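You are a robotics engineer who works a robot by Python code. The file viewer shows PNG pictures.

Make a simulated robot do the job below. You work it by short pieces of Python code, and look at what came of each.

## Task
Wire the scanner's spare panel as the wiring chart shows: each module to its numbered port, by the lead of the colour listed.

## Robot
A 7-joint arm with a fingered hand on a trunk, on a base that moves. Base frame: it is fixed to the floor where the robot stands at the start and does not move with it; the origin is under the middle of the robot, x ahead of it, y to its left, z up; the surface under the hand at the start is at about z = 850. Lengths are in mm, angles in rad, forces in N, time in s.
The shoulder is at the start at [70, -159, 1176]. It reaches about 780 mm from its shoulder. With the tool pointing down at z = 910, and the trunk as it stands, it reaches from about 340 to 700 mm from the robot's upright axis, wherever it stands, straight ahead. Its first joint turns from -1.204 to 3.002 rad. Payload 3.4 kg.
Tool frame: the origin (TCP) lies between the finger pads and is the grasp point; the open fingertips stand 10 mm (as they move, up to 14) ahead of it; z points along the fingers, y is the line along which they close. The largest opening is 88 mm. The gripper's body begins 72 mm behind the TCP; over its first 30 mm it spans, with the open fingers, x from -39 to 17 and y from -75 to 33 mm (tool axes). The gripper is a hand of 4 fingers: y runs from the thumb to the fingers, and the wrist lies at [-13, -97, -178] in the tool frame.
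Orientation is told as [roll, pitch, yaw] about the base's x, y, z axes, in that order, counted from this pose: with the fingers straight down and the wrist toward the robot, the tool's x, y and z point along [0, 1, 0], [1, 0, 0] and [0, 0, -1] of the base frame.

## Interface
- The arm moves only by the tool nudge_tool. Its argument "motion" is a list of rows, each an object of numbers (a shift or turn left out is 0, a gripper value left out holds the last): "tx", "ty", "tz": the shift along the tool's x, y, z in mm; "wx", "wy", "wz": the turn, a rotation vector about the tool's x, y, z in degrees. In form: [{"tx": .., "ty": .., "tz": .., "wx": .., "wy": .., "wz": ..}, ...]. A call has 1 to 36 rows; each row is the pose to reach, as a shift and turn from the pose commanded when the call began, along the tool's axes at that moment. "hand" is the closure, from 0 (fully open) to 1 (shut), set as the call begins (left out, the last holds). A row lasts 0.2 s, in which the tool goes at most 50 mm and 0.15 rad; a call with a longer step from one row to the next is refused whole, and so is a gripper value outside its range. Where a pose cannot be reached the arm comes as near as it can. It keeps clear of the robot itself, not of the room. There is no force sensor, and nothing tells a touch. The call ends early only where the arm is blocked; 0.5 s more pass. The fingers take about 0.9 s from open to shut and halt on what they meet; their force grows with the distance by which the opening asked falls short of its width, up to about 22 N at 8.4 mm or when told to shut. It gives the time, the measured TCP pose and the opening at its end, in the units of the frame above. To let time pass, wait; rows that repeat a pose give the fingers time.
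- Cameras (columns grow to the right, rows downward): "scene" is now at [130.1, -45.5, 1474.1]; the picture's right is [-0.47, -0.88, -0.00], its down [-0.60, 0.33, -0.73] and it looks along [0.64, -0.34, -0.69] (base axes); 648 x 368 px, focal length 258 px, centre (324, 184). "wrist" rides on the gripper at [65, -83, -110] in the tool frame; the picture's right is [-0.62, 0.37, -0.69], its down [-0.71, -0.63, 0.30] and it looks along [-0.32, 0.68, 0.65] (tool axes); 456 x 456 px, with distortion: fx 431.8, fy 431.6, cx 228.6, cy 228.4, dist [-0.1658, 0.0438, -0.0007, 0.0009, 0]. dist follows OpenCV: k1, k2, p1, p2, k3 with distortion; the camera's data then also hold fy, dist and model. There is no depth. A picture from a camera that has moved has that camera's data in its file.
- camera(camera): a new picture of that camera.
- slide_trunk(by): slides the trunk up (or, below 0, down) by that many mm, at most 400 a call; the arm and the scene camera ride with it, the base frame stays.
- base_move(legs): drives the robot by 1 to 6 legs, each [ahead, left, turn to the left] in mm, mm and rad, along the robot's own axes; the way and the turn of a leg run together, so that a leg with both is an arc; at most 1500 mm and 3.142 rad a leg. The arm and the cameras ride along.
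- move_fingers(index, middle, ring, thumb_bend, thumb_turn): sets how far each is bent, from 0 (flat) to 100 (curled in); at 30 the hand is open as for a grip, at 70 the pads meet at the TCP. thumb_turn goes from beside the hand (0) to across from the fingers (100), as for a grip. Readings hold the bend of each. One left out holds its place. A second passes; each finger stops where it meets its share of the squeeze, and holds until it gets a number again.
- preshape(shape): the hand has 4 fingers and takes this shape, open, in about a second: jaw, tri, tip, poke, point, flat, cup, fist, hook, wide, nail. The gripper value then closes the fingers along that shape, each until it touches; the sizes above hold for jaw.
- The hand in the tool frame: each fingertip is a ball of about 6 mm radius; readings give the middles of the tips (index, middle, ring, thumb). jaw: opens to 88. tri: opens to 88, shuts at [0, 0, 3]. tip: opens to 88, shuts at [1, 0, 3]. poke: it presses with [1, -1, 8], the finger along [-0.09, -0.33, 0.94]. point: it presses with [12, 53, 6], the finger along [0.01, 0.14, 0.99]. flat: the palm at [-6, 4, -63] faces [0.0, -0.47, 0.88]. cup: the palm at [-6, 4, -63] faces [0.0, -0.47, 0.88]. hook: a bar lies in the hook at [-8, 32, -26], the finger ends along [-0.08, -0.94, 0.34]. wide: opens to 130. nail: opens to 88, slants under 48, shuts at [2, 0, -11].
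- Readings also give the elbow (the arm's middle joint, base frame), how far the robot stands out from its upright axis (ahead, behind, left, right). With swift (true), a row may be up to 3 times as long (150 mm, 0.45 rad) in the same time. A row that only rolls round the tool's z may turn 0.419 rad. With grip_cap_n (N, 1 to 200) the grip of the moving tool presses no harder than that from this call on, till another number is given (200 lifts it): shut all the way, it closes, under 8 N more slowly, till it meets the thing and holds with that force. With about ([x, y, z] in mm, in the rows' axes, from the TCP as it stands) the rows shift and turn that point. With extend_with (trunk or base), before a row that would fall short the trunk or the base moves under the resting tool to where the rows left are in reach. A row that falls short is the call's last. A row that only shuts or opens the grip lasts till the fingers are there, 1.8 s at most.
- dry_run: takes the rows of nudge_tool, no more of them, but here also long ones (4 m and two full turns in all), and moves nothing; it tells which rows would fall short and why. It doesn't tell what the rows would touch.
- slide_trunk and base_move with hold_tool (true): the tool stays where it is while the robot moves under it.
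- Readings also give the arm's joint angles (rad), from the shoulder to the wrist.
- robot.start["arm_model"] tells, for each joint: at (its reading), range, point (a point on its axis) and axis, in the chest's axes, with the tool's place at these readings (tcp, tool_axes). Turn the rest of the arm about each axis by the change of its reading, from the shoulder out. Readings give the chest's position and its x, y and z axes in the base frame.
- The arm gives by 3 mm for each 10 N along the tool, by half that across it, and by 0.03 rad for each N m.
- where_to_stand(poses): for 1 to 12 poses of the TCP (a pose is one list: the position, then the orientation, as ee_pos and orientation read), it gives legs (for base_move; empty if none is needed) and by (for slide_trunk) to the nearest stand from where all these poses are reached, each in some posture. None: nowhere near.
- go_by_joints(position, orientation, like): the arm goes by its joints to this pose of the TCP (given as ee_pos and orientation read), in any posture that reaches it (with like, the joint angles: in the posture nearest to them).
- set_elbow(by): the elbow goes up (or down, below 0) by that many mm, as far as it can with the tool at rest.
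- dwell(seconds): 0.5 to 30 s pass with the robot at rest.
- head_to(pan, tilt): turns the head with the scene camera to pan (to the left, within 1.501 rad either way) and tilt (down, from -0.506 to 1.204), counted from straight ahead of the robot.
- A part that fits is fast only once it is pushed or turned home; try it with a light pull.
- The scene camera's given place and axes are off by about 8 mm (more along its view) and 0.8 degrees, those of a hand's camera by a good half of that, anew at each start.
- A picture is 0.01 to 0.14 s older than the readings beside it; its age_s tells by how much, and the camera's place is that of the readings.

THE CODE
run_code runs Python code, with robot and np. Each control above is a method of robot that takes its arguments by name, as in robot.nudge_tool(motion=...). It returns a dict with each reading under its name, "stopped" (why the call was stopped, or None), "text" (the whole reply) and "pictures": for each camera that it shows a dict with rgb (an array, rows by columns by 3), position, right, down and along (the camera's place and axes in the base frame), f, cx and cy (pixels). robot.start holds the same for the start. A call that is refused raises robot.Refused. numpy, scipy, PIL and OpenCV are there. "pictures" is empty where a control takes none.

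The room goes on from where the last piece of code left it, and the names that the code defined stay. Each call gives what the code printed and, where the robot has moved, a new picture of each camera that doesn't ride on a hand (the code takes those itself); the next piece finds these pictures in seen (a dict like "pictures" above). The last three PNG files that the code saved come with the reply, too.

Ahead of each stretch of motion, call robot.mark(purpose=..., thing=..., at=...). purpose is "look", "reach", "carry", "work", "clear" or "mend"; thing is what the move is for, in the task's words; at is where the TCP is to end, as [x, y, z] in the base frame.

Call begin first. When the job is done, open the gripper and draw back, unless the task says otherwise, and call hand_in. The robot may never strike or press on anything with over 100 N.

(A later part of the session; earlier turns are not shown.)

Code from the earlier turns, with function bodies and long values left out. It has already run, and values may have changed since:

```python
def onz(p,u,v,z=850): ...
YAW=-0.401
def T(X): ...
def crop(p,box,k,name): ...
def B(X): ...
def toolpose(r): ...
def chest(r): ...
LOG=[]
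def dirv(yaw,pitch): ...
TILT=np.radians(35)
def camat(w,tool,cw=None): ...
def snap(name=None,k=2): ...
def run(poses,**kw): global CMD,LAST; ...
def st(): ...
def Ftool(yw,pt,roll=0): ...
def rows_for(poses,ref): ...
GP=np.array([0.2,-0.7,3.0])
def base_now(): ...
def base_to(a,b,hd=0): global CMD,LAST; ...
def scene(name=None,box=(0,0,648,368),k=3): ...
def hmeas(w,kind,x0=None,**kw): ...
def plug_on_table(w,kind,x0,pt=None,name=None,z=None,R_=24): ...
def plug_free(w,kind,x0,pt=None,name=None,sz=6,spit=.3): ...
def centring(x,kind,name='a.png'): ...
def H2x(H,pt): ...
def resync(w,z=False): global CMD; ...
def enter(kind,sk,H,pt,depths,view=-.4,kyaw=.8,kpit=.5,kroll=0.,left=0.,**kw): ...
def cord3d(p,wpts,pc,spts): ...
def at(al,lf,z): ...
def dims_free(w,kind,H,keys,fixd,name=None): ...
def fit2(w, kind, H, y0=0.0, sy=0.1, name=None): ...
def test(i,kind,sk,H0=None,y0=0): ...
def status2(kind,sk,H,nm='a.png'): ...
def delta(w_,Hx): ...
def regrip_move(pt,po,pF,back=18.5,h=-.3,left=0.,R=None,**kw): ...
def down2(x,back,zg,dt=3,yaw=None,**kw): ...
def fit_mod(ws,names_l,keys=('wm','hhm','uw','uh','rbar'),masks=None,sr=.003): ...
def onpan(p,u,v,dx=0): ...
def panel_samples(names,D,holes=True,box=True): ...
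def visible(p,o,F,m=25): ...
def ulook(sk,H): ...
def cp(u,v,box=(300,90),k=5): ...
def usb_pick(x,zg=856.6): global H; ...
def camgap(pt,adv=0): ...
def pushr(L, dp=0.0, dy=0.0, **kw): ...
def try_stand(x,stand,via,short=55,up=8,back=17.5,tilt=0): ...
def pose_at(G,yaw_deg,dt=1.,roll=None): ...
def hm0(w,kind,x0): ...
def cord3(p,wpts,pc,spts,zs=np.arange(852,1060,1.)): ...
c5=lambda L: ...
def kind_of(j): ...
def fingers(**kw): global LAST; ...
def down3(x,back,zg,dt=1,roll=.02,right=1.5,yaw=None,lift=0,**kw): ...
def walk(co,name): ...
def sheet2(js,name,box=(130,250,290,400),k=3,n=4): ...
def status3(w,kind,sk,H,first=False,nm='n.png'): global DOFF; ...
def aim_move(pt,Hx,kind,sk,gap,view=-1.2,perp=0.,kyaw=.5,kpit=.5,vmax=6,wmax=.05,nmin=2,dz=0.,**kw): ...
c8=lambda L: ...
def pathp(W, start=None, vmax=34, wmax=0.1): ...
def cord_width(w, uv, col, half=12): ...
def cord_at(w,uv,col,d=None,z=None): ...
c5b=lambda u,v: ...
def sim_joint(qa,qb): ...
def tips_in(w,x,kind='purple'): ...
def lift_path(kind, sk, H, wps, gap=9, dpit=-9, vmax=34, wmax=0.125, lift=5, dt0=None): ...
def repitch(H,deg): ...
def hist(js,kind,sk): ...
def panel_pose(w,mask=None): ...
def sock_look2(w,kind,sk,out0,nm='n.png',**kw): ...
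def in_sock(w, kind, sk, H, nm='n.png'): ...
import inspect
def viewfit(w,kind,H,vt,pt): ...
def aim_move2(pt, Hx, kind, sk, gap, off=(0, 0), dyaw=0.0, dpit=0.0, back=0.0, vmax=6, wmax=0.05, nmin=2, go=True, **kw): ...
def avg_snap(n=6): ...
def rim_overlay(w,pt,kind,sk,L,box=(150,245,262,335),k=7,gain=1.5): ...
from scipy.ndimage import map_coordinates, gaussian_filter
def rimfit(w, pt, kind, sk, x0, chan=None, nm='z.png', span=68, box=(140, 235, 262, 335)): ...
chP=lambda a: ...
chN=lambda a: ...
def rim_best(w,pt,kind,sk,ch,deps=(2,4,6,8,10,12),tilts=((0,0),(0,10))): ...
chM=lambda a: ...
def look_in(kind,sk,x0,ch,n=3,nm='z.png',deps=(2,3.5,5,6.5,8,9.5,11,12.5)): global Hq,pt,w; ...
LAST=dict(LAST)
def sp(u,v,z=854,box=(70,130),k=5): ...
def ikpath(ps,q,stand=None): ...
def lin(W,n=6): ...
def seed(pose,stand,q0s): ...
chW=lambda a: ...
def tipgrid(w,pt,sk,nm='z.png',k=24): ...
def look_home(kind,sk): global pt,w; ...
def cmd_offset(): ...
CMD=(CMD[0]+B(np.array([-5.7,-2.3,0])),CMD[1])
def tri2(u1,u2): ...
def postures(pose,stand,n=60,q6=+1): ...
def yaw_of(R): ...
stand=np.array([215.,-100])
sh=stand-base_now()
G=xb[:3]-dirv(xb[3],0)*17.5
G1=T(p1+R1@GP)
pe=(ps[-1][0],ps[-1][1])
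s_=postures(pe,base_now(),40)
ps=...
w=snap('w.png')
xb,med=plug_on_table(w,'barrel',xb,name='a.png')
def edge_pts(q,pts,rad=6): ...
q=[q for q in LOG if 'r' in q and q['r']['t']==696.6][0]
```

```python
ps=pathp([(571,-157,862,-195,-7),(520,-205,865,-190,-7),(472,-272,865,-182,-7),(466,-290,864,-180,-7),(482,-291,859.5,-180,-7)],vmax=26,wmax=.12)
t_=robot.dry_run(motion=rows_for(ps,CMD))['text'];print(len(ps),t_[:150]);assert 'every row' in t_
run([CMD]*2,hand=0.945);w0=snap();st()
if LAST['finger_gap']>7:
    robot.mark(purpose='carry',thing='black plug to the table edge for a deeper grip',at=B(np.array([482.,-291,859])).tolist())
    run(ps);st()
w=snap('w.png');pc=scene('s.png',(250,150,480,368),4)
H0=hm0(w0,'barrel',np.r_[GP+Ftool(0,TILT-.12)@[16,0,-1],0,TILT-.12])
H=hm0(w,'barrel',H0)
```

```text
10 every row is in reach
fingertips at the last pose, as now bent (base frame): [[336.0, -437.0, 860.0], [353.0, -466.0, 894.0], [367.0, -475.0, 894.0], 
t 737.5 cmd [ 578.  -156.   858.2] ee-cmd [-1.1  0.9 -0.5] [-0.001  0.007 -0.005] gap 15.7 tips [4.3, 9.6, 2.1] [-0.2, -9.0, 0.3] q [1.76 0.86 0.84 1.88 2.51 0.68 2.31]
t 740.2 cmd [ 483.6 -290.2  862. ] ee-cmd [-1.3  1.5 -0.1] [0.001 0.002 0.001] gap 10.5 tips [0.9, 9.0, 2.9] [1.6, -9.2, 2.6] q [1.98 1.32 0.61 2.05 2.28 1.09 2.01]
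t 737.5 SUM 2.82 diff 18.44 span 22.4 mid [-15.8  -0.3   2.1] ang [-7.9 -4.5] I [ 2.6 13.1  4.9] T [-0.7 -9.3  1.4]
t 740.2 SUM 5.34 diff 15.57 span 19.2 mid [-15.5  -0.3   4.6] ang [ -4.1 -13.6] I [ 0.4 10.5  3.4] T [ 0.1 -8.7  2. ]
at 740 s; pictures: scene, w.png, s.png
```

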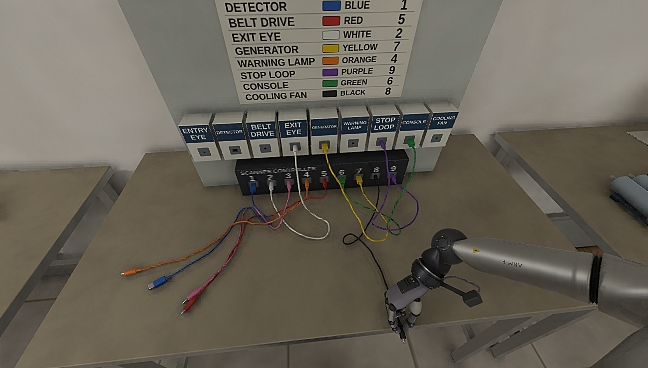

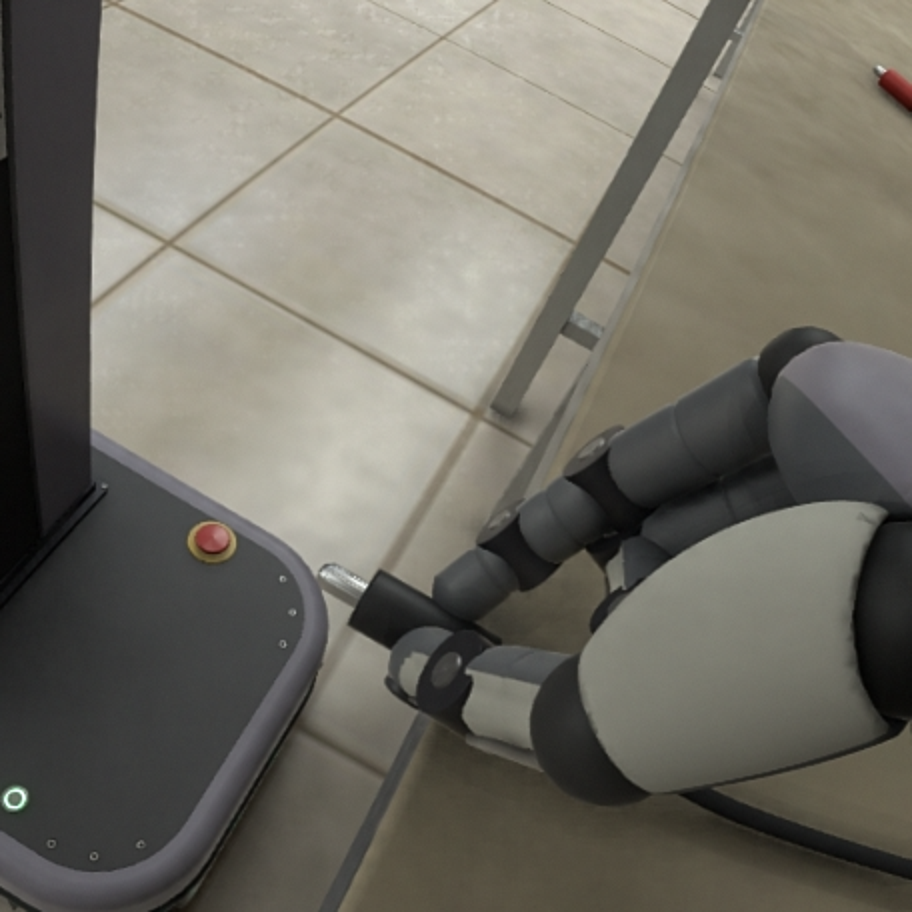

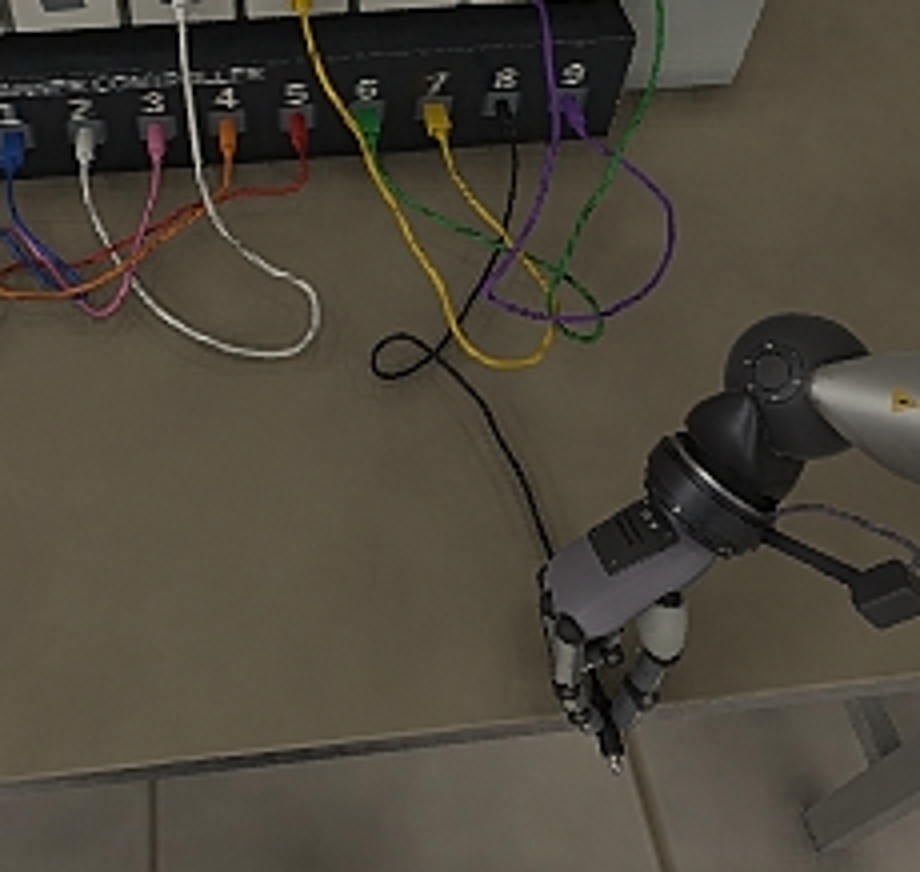

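```python
w=avg_snap(2);H=hm0(w,'barrel',H)
E=edge_pts(w,[(172,450),(185,423),(199,395),(211,370)],rad=4);print(E.round(1))
E2=edge_pts(w,[(285,219),(310,163),(345,80)],rad=4);print(E2.round(1))
pt_=w['tool'];Ft=Ftool(*H[3:]);print('front',T(pt_[0]+pt_[1]@H[:3]).round(1),'rear',T(pt_[0]+pt_[1]@(H[:3]-Ft[:,0]*26)).round(1),'GP',T(pt_[0]+pt_[1]@GP).round(1))
crop(w,(140,240,320,456),5,'z.png')
```

```text
t 740.2 SUM 5.36 diff 15.57 span 19.2 mid [-15.5  -0.3   4.6] ang [ -4.  -13.5] I [ 0.4 10.5  3.4] T [ 0.1 -8.7  2. ]
[[ 487.  -336.5]
 [ 487.  -326.9]
 [ 486.7 -316.2]
 [ 486.7 -306.1]]
[[ 487.1 -220.5]
 [ 486.5 -170.3]
 [ 484.   -51. ]]
front [ 465.7 -290.2  857. ] rear [ 491.5 -288.4  854. ] GP [ 481.5 -290.4  859.4]
at 740 s; pictures: z.png
```

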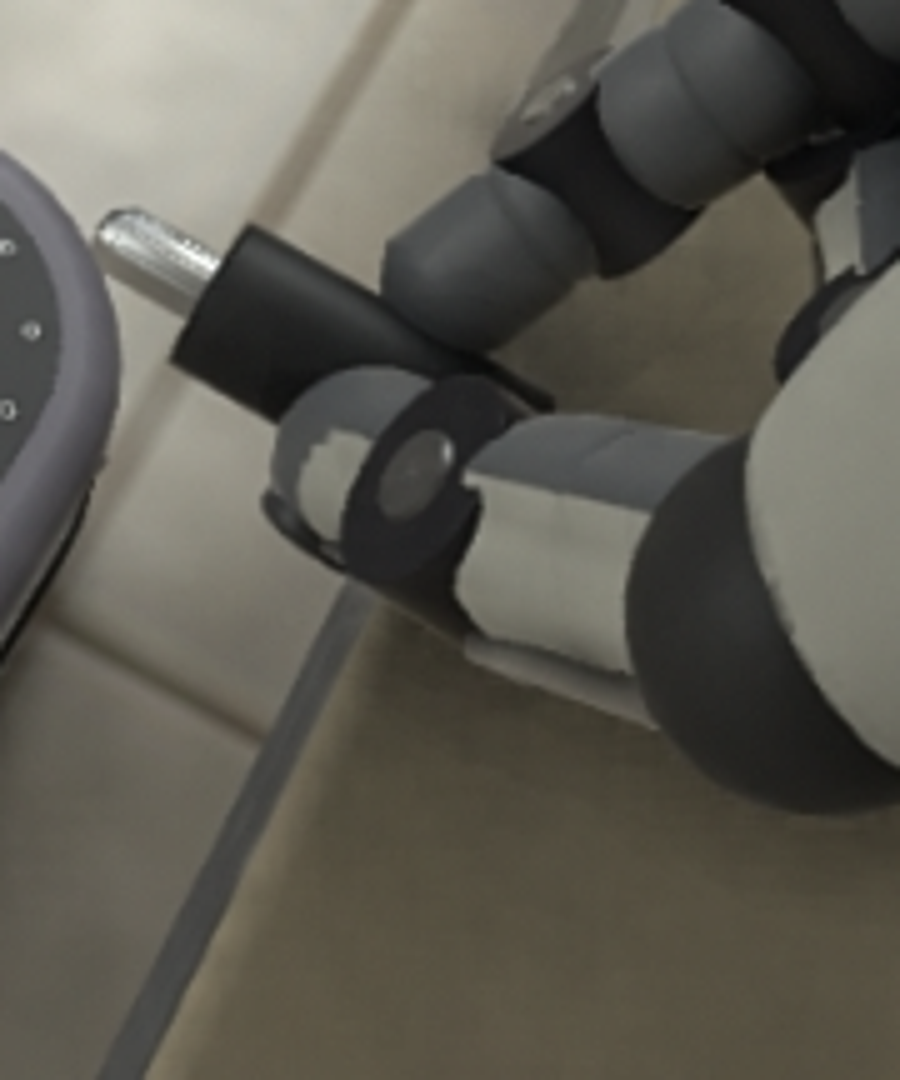

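```python
robot.mark(purpose='reach',thing='black plug, deeper grip',at=B(np.array([482.,-291,854.5])).tolist())
G0=T(CMD[0]+CMD[1]@GP)
ps=[CMD]+pathp([(G0[0]-.3,G0[1],858.5,-180,-4),(G0[0]-.5,G0[1],856.3,-180,0,.01)],vmax=5,wmax=.08)
run(ps,hand=0.82);st()
w=avg_snap(2);crop(w,(0,0,456,456),2,'w.png');xp,med=plug_free(w,'barrel',np.r_[465.7,-290.2,855.5,np.radians(-177),-.03],name='a.png',sz=1.5);tips_in(w,xp)
```

```text
t 742.2 cmd [ 483.4 -290.3  858.6] ee-cmd [-1.5  1.1  1.3] [-0.006  0.002 -0.002] gap 13.6 tips [-0.5, 13.8, 4.1] [0.2, -15.0, 3.1] q [1.91 1.22 0.62 1.95 2.4  1.13 1.98]
plug [ 466.8 -289.5  855.5] yaw,pitch [-174.9   -5.3] sd [0.1 0.3 0.4] [0.8 1.2] n 53 med 0.15
I [-14.4 -12.2  -0.4] T [-13.5  17.4   1. ] uI 10.03 uT -14.06 SUM -4.02 tips z 856.4 857.8
at 743 s; pictures: scene, w.png, a.png
```

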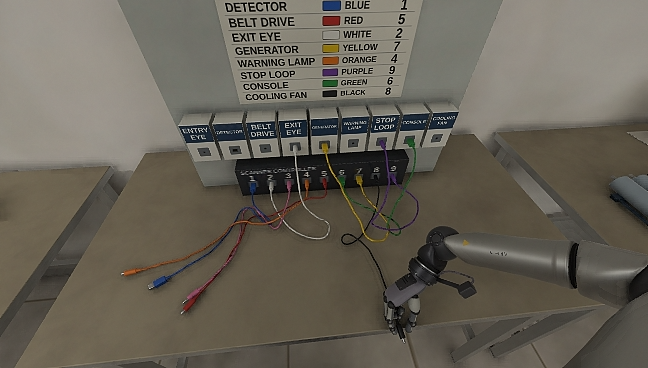

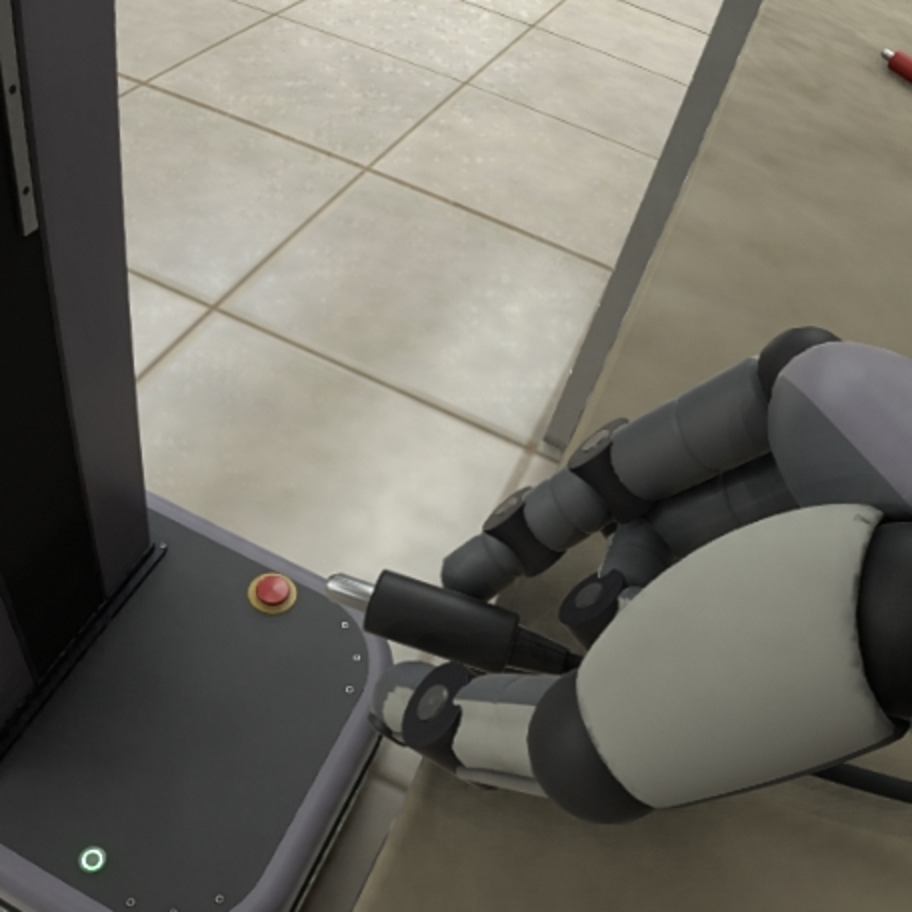

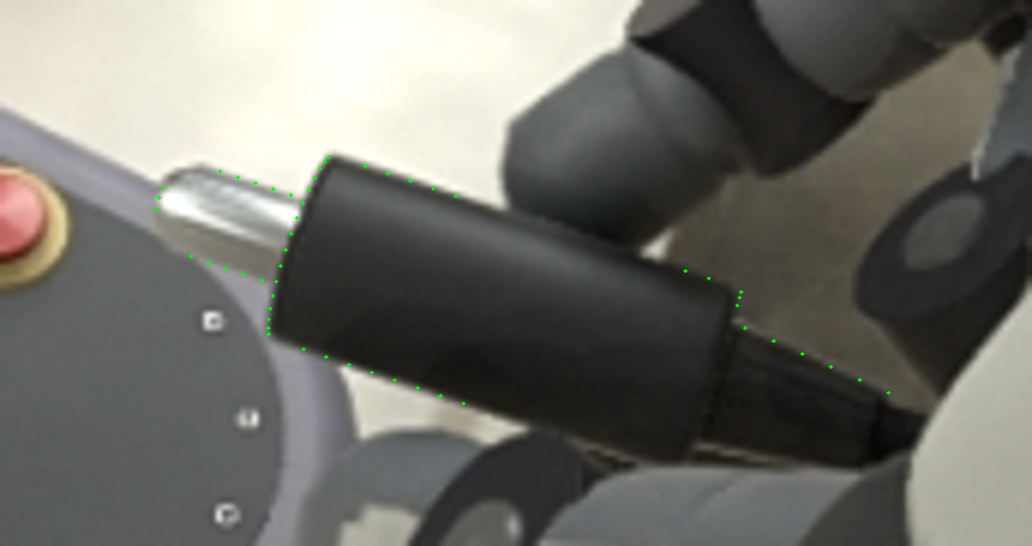

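```python
G0=T(CMD[0]+CMD[1]@GP);y_=np.radians(-175.5);G1=G0+dirv(y_-np.pi/2,0)*2.7-dirv(y_,0)*.8+[0,0,-1.3]
run(pathp([(*((G0+G1)/2),-177.5,0,.01),(*G1,-175.5,0,.01)],vmax=4,wmax=.08));st()
w=avg_snap(3);xp,med=plug_free(w,'barrel',xp,name='a.png',sz=1.5);tips_in(w,xp)
H=np.r_[GP+Ftool(0,TILT+.09)@[15,0,1.2],0,TILT+.09]
wps=[(480,-305,875,-170),(490,-380,895,-140),(545,-480,915,-95),(640,-535,950,-50),(750,-520,1005,-12)]
ps,Hc=lift_path('barrel','m9',H,wps,gap=9,dpit=-10,vmax=40,wmax=.13)
print(len(ps),robot.dry_run(motion=rows_for(ps,CMD))['text'][:200]);print([T(p_+R_@GP).round().tolist() for p_,R_ in ps[::3]])
print([T(p_+R_@[-13,-97,-178]).round().tolist() for p_,R_ in ps[::3]]);print([T(p_+R_@[65,-83,-110]).round().tolist() for p_,R_ in ps[::3]])
```

```text
t 743.7 cmd [ 483.9 -287.4  857.3] ee-cmd [-1.4  1.4  1.5] [-0.002  0.003 -0.002] gap 13.8 tips [-0.5, 13.8, 4.1] [0.2, -15.0, 3.1] q [1.88 1.17 0.64 1.94 2.41 1.15 1.94]
plug [ 467.2 -288.6  854.5] yaw,pitch [-174.3   -4.3] sd [0.1 0.4 0.6] [0.6 1. ] n 52 med 0.17
I [-13.8 -14.1  -0.3] T [-14.9  15.6   0.9] uI 11.67 uT -12.67 SUM -0.99 tips z 855.2 856.6
end [ 872.4 -487.9 1031.7] yaw 0.1 dt -4.9
29 every row is in reach
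fingertips at the last pose, as now bent (base frame): [[606.0, -802.0, 1030.0], [587.0, -776.0, 1065.0], [573.0, -768.0, 1065.0], [617.0, -775.0, 1032.0]]
[[482.0, -288.0, 860.0], [482.0, -333.0, 885.0], [491.0, -385.0, 896.0], [513.0, -437.0, 905.0], [545.0, -480.0, 915.0], [586.0, -515.0, 929.0], [636.0, -535.0, 948.0], [687.0, -531.0, 975.0], [766.0, -517.0, 1011.0], [861.0, -490.0, 1033.0]]
[[604.0, -374.0, 1002.0], [619.0, -380.0, 1031.0], [635.0, -379.0, 1043.0], [644.0, -380.0, 1053.0], [646.0, -380.0, 1063.0], [643.0, -385.0, 1078.0], [642.0, -394.0, 1098.0], [642.0, -398.0, 1125.0], [678.0, -409.0, 1162.0], [759.0, -399.0, 1186.0]]
[[500.0, -368.0, 991.0], [518.0, -404.0, 1017.0], [550.0, -438.0, 1029.0], [587.0, -466.0, 1038.0], [624.0, -481.0, 1048.0], [659.0, -487.0, 1062.0], [694.0, -483.0, 1081.0], [724.0, -461.0, 1107.0], [776.0, -439.0, 1143.0], [860.0, -412.0, 1166.0]]
at 744 s; pictures: scene, a.png
```

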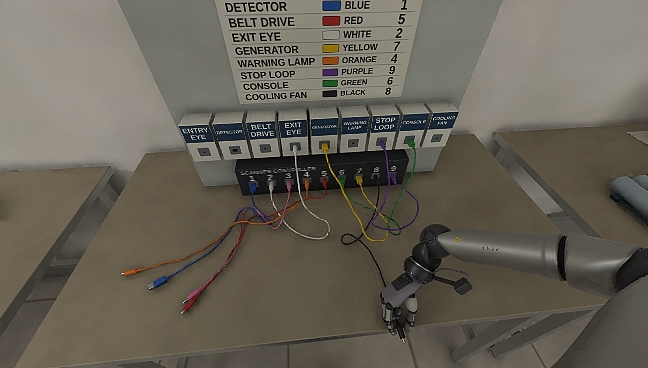

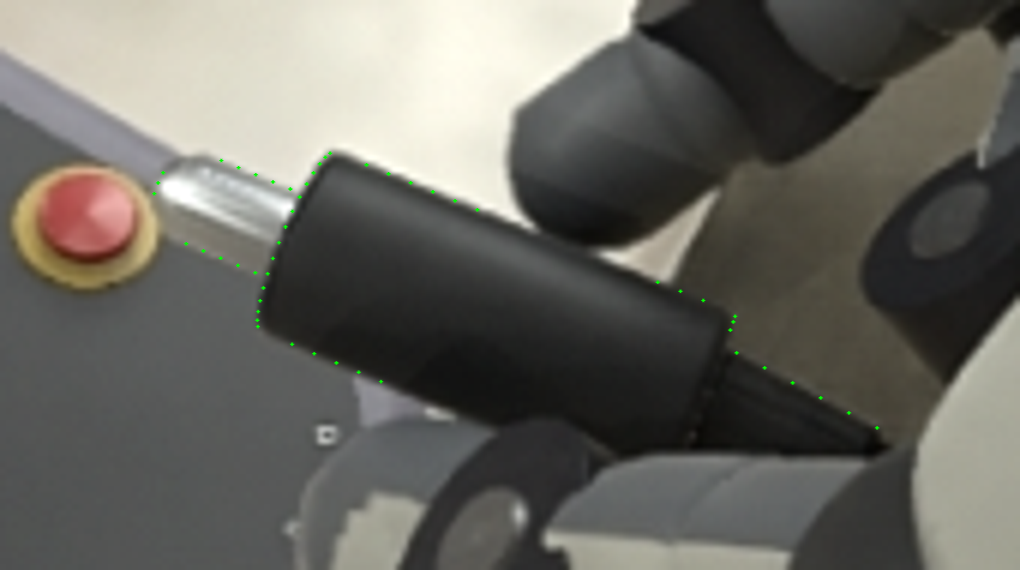

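```python
run([(CMD[0]+[0,0,-.9]+dirv(YAW+y_-np.pi/2,0)*.4,CMD[1])])
run([CMD]*3,hand=0.945);w0=snap('w.png');st()
H,uI,uT,e,a,b=hmeas(w0,'barrel',H);print('SUM %.2f span %.1f'%(uI+uT,a[1]-b[1]),e.round(1),np.degrees([H[3],H[4]-TILT]).round(1))
if -2.8<uI+uT<.1 and LAST['finger_gap']>7:
    wps=[(480,-305,872,-170),(492,-385,885,-143),(545,-490,895,-105),(630,-555,925,-60),(745,-535,1000,-15)]
    ps,Hc=lift_path('barrel','m9',H,wps,gap=10,dpit=-10,vmax=40,wmax=.13)
    if 'every row' in robot.dry_run(motion=rows_for(ps,CMD))['text']:
        robot.mark(purpose='carry',thing='black plug to COOLING FAN',at=ps[-1][0].tolist())
        run(ps);st();w=snap('w.png')
        Hq,pt,est,H2=status3(w,'barrel','m9',Hc,first=True)
```

```text
t 745.7 cmd [ 483.9 -287.   856.4] ee-cmd [-1.3  1.1  1. ] [-0.002  0.003 -0.002] gap 7.0 tips [1.7, 8.7, 4.2] [1.5, -10.0, 2.8] q [1.88 1.17 0.64 1.93 2.41 1.15 1.94]
SUM -2.56 span 20.4 [-14.5   0.2  -2. ] [-5.   2.2]
at 746 s; pictures: scene, w.png
```

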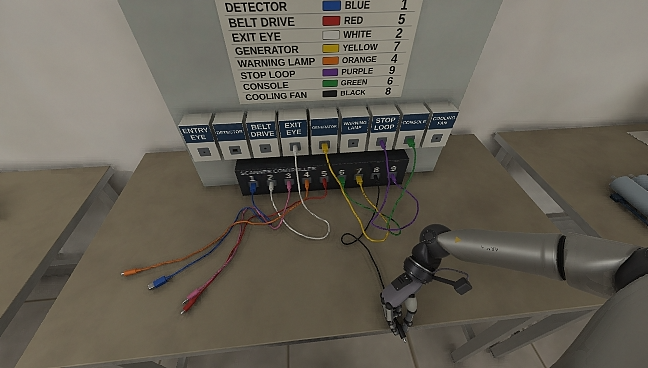

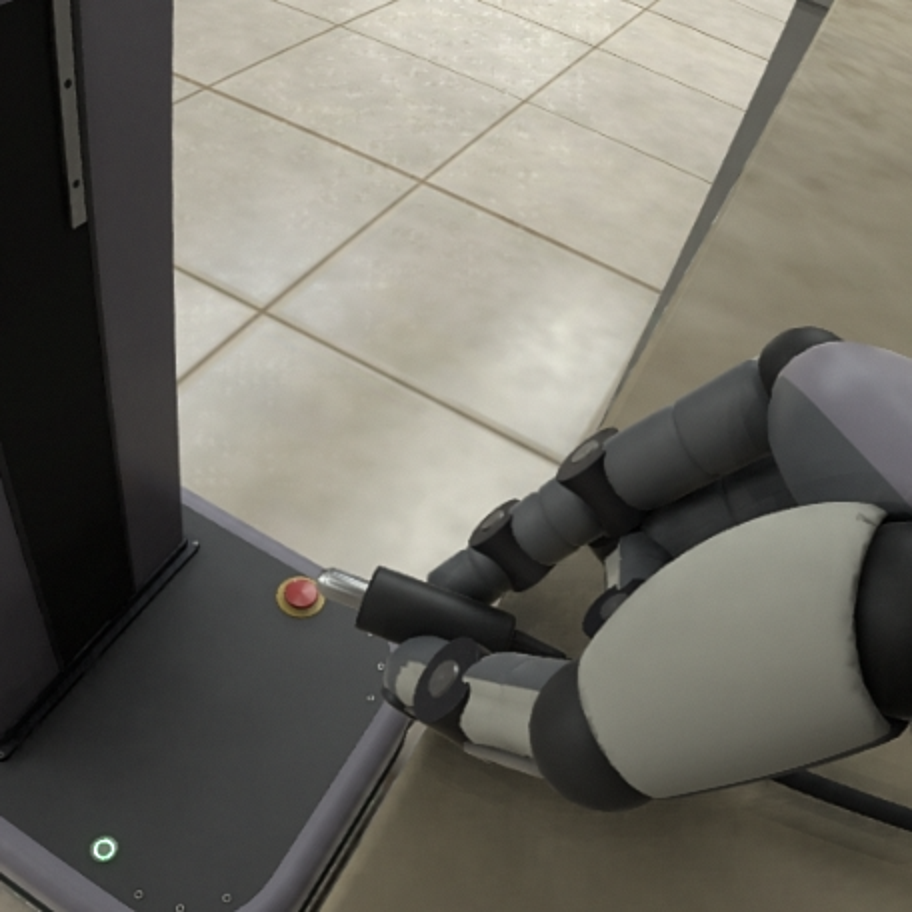

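```python
robot.mark(purpose='mend',thing='grip on black plug',at=(CMD[0]+[0,0,2]).tolist())
run([CMD,(CMD[0]+[0,0,2.0],CMD[1])],hand=0.83);st()
w=avg_snap(3);xp,med=plug_free(w,'barrel',xp,name='a.png',sz=1.5);tips_in(w,xp)
print(edge_pts(w,[(186,440),(196,412),(205,385)],rad=6).round(1))
```

```text
t 747.4 cmd [ 483.9 -287.   858.4] ee-cmd [-0.7 -0.1  0.8] [-0.002  0.003 -0.002] gap 14.4 tips [-0.3, 13.7, 4.2] [-0.1, -13.2, 1.9] q [1.89 1.17 0.64 1.94 2.41 1.15 1.94]
plug [ 466.7 -288.8  855.2] yaw,pitch [-174.2   -3. ] sd [0.1 0.3 0.4] [0.8 1.1] n 52 med 0.14
I [-14.7 -13.5   0. ] T [-16.   15.1   1.3] uI 11.44 uT -12.03 SUM -0.60 tips z 856.1 857.4
[[ 493.7 -329.3]
 [ 489.4 -320.5]
 [ 486.8 -311. ]]
at 747 s; pictures: scene, a.png
```

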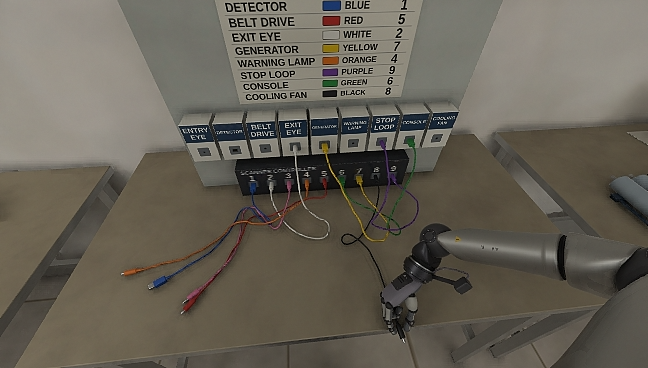

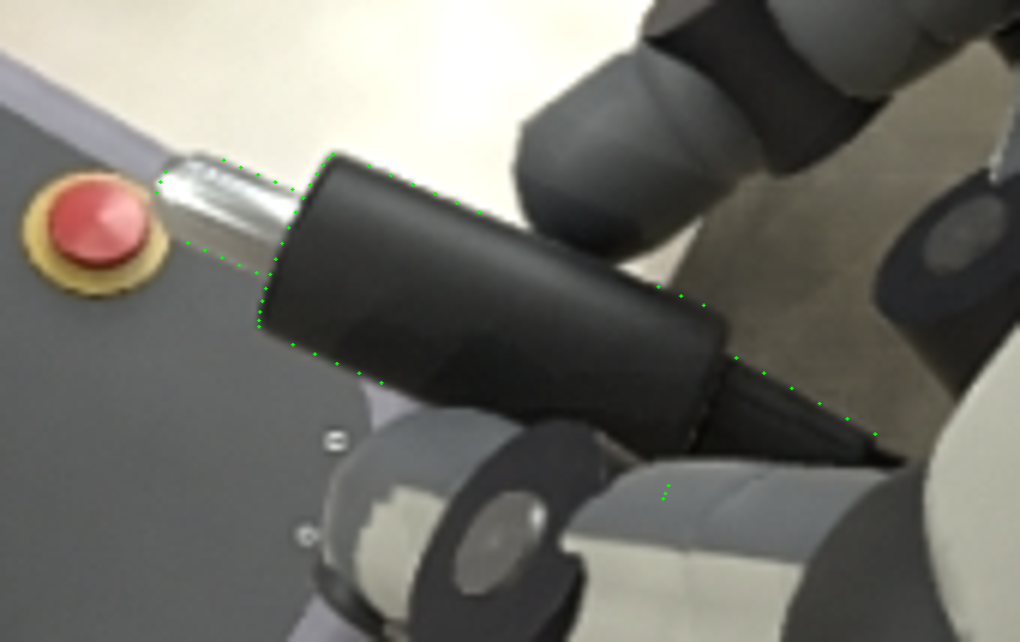

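```python
run([(CMD[0]+[0,0,.6],CMD[1])])
run([CMD]*3,hand=0.945);w0=snap('w.png');st()
H,uI,uT,e,a,b=hmeas(w0,'barrel',H);print('SUM %.2f span %.1f'%(uI+uT,a[1]-b[1]),e.round(1),np.degrees([H[3],H[4]-TILT]).round(1))
if -2.0<uI+uT<.1 and a[1]-b[1]>19.3:
    wps=[(480,-305,872,-170),(492,-385,885,-143),(545,-490,895,-105),(630,-555,925,-60),(745,-535,1000,-15)]
    ps,Hc=lift_path('barrel','m9',H,wps,gap=10,dpit=-9,vmax=40,wmax=.13)
    if 'every row' in robot.dry_run(motion=rows_for(ps,CMD))['text']:
        robot.mark(purpose='carry',thing='black plug to COOLING FAN',at=ps[-1][0].tolist())
        run(ps);st();w=snap('w.png')
        Hq,pt,est,H2=status3(w,'barrel','m9',Hc,first=True)
```

```text
t 749.5 cmd [ 483.9 -287.   859. ] ee-cmd [-1.3  0.1  0.6] [-0.002  0.003 -0.002] gap 7.7 tips [0.7, 8.1, 3.3] [0.5, -10.3, 0.9] q [1.89 1.17 0.64 1.94 2.41 1.15 1.95]
SUM 1.56 span 20.4 [-14.6  -0.    1.4] [-3.4  4.6]
at 749 s; pictures: scene, w.png
```

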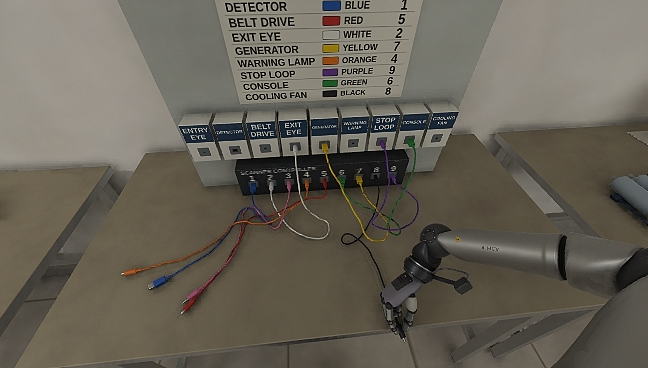

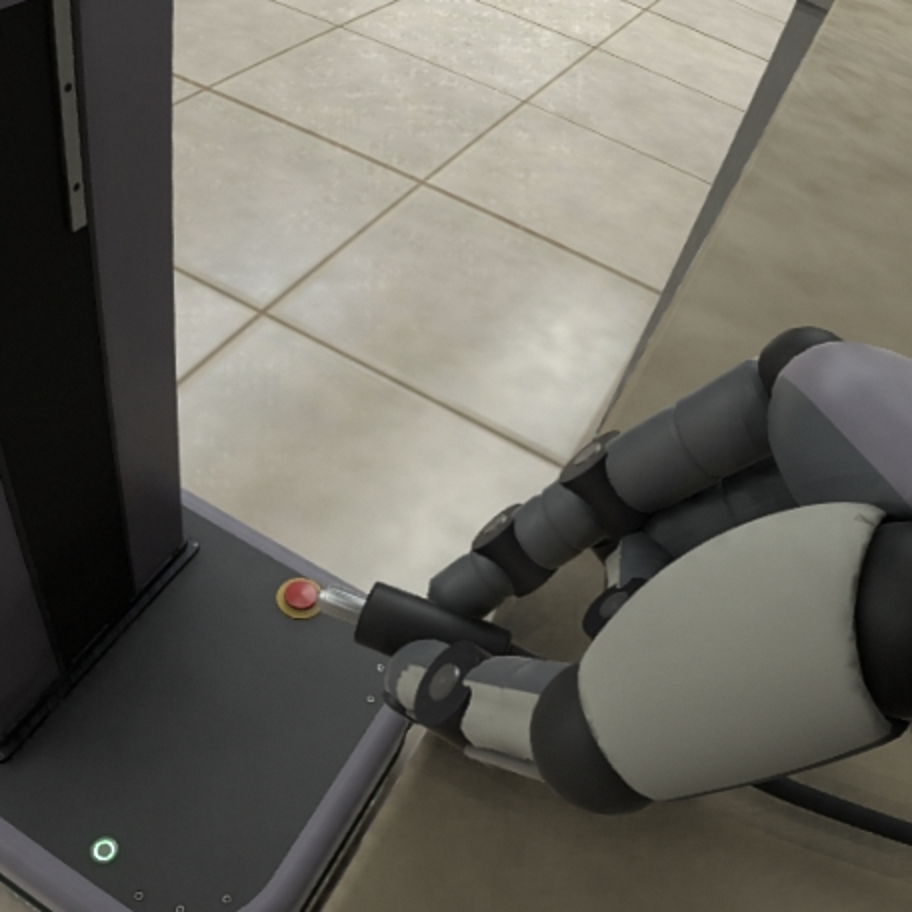

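```python
run([CMD,(CMD[0]+[0,0,-1.75],CMD[1])],hand=0.84);st()
w=avg_snap(2);xp,med=plug_free(w,'barrel',xp,sz=1.5);tips_in(w,xp)
run([CMD]*3,hand=0.945);w0=snap('w.png');st()
H,uI,uT,e,a,b=hmeas(w0,'barrel',H);print('SUM %.2f span %.1f'%(uI+uT,a[1]-b[1]),e.round(1),np.degrees([H[3],H[4]-TILT]).round(1))
if -2.6<uI+uT<.1 and a[1]-b[1]>19.3:
    wps=[(480,-305,872,-170),(492,-385,885,-143),(545,-490,895,-105),(630,-555,925,-60),(745,-535,1000,-15)]
    ps,Hc=lift_path('barrel','m9',H,wps,gap=10,dpit=-9,vmax=40,wmax=.13)
    if 'every row' in robot.dry_run(motion=rows_for(ps,CMD))['text']:
        robot.mark(purpose='carry',thing='black plug to COOLING FAN',at=ps[-1][0].tolist())
        run(ps);st();w=snap('w.png')
        Hq,pt,est,H2=status3(w,'barrel','m9',Hc,first=True)
```

```text
t 751.1 cmd [ 483.9 -287.   857.3] ee-cmd [-1.9  0.7  1. ] [-0.002  0.003 -0.002] gap 14.3 tips [0.3, 13.1, 3.4] [-0.5, -13.6, 1.9] q [1.88 1.17 0.64 1.94 2.41 1.15 1.94]
plug [ 467.6 -290.   854.9] yaw,pitch [-172.5   -4.7] sd [0.1 0.3 0.4] [0.8 1.1] n 51 med 0.15
I [-13.7 -14.2  -1. ] T [-14.4  13.8   0.2] uI 11.49 uT -11.58 SUM -0.09 tips z 855.0 856.3
t 754.0 cmd [ 483.9 -287.   857.3] ee-cmd [-1.8  0.7  1. ] [-0.002  0.003 -0.002] gap 8.1 tips [0.2, 7.9, 3.5] [-0.2, -10.4, 2.2] q [1.88 1.17 0.64 1.94 2.41 1.15 1.94]
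SUM 0.49 span 20.8 [-14.2  -0.    0.4] [-4.9  6.4]
at 754 s; pictures: scene, w.png
```

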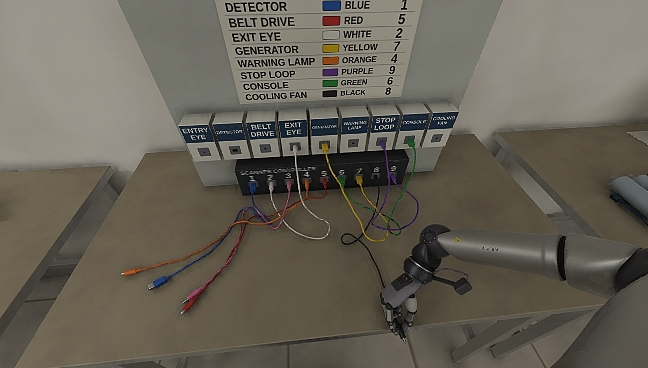

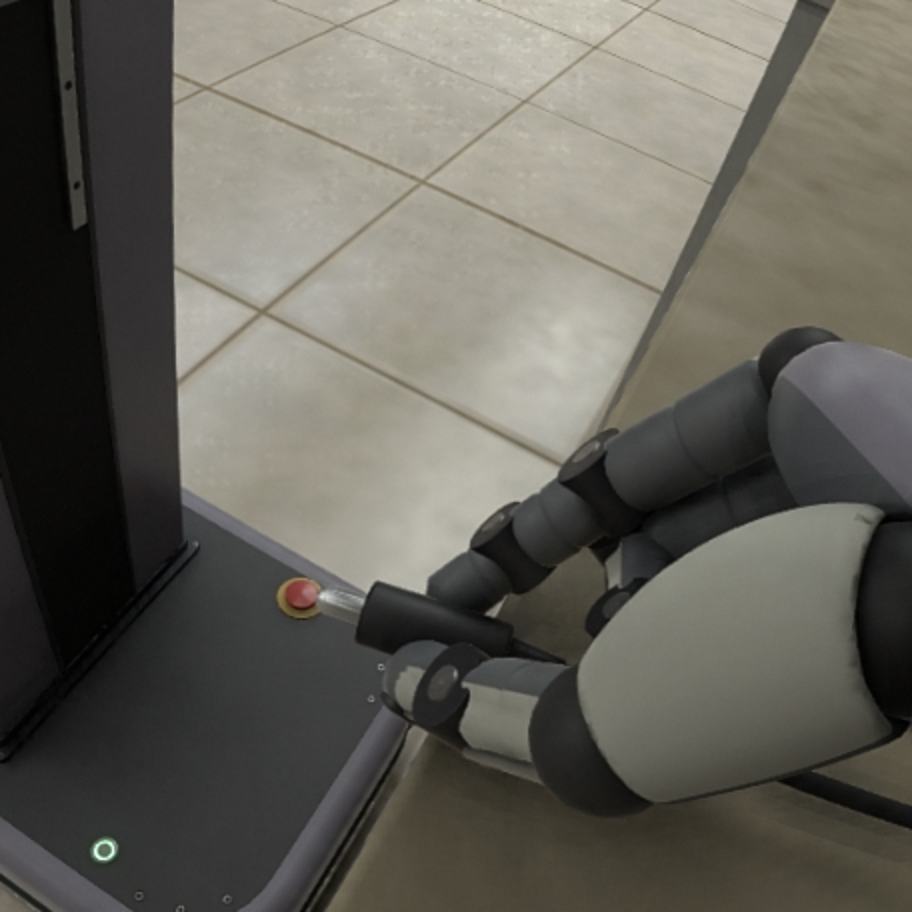

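```python
run([CMD,(CMD[0]+[0,0,-1.1],CMD[1])],hand=0.85);w1=snap()
run([CMD]*3,hand=0.945);w0=snap('w.png');st()
H,uI,uT,e,a,b=hmeas(w0,'barrel',H);print('SUM %.2f span %.1f'%(uI+uT,a[1]-b[1]),e.round(1),np.degrees([H[3],H[4]-TILT]).round(1))
if -3.2<uI+uT<.0 and a[1]-b[1]>19.3:
    wps=[(480,-305,872,-170),(492,-385,885,-143),(545,-490,895,-105),(630,-555,925,-60),(745,-535,1000,-15)]
    ps,Hc=lift_path('barrel','m9',H,wps,gap=10,dpit=-9,vmax=40,wmax=.13)
    if 'every row' in robot.dry_run(motion=rows_for(ps,CMD))['text']:
        robot.mark(purpose='carry',thing='black plug to COOLING FAN',at=ps[-1][0].tolist())
        run(ps);st();w=snap('w.png')
        Hq,pt,est,H2=status3(w,'barrel','m9',Hc,first=True)
```

```text
t 756.9 cmd [ 483.9 -287.   856.2] ee-cmd [-1.4  1.   1. ] [-0.002  0.003 -0.002] gap 9.3 tips [0.8, 8.6, 2.6] [-0.2, -9.4, 2.4] q [1.88 1.16 0.64 1.93 2.41 1.15 1.94]
SUM -0.95 span 20.3 [-14.7   0.1  -0.8] [-3.2  6.8]
end [ 872.  -487.8 1031.8] yaw -1.9 dt -2.2
t 764.2 cmd [ 870.2 -488.5 1034.2] ee-cmd [-0.2  2.   2.8] [-0.003  0.003 -0.002] gap 7.1 tips [1.9, 7.1, 2.8] [-4.3, -10.3, 2.6] q [ 2.14  0.72  0.64  1.25  1.29  1.09 -0.74]
t 764.2 SUM -1.31 span 21.4 back 14.0 Iy 8.6 Ty -12.8 | lag [-1.   1.1  2.6] panel (64, 0.05)
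  held: depth -13.4 view 1.30 perp -4.47 [ 5.  -8.8]  fit2: depth -13.1 view 3.45 perp -5.28 [ 9.1 -5.5] rb 5.56 med 0.17 -> view 2.81 (3.57 2.04)
  mid vs axis [-36.2   2.7   1.4] in hand [-6.7  6.9] cam [-32.  82. 134.]
at 765 s; pictures: scene, w.png, n.png
```

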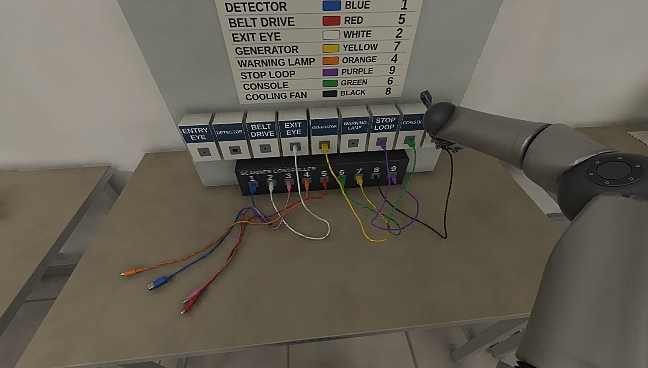

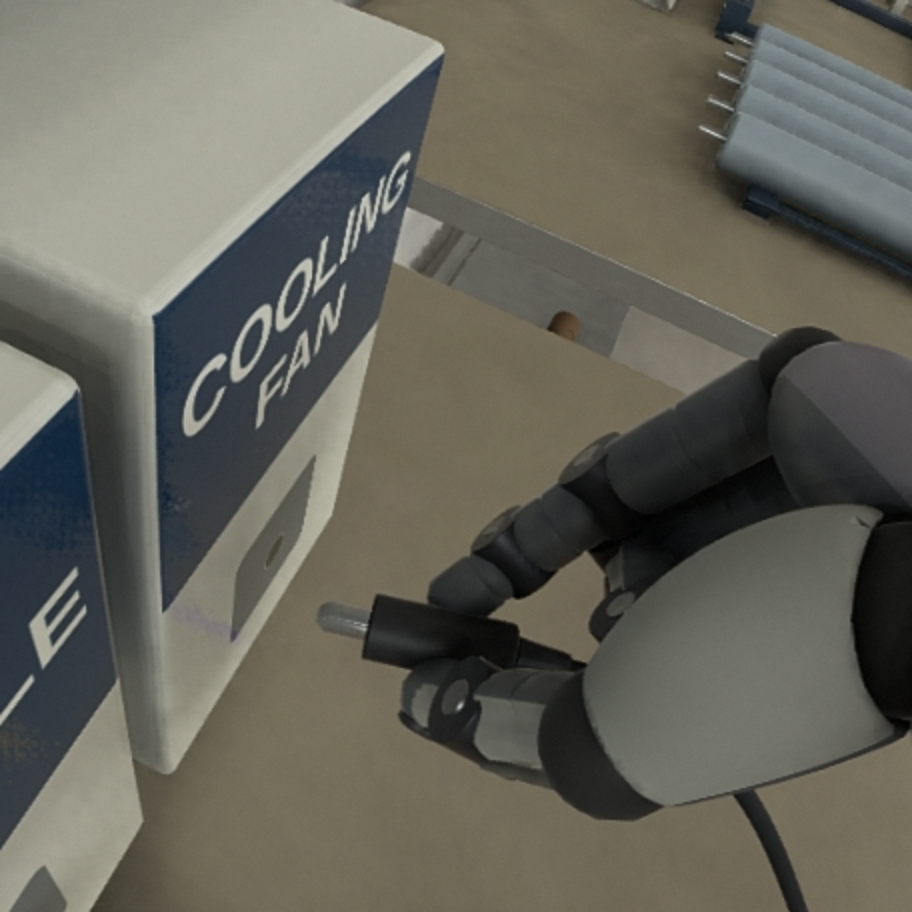

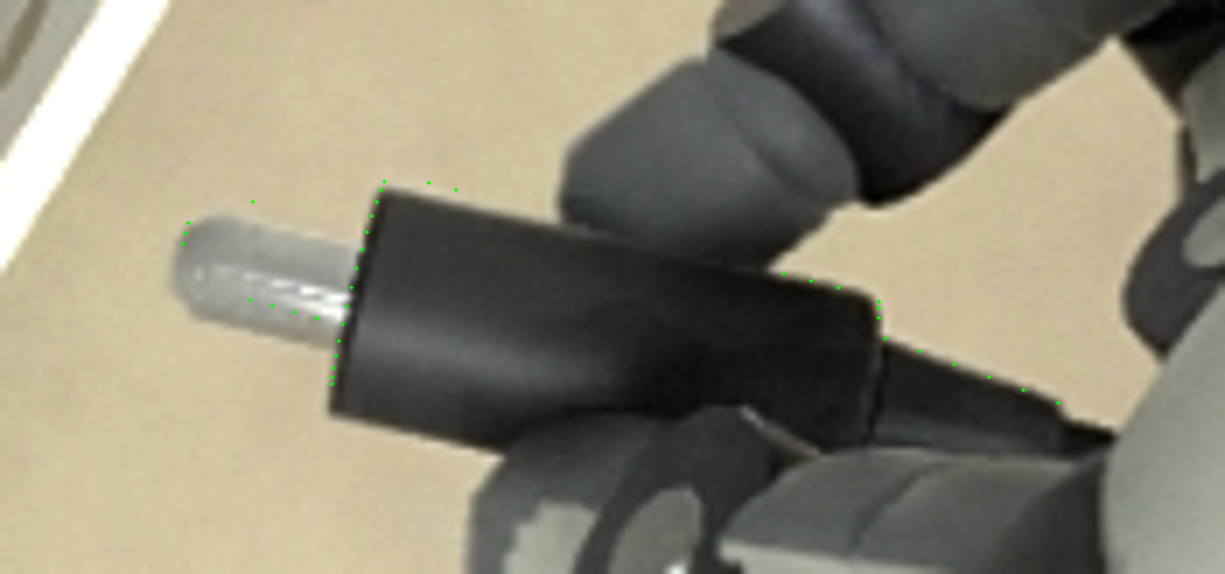

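```python
pc=scene('s.png',(330,120,490,270),7)
w=avg_snap(3)
Hs=np.r_[Hq[:3]+[0,-1.2,0],np.radians(-14),Hq[4]]
Hq,pt,est,H2=status3(w,'barrel','m9',Hs)
crop(w,(0,0,456,456),2,'w.png')
```

```text
t 764.2 SUM -0.27 span 21.4 back 14.7 Iy 8.8 Ty -12.6 | lag [-1.1  1.2  2.6] panel (64, 0.04)
  held: depth -13.1 view 4.13 perp -7.50 [14.8 -4. ]  fit2: depth -13.1 view 4.51 perp -7.49 [14.8 -4. ] rb 5.85 med 0.11 -> view 4.94 (4.87 5.00)
  mid vs axis [-36.    2.6   1.4] in hand [-16.9   2.4] cam [-32.  82. 134.]
at 765 s; pictures: s.png, n.png, w.png
```

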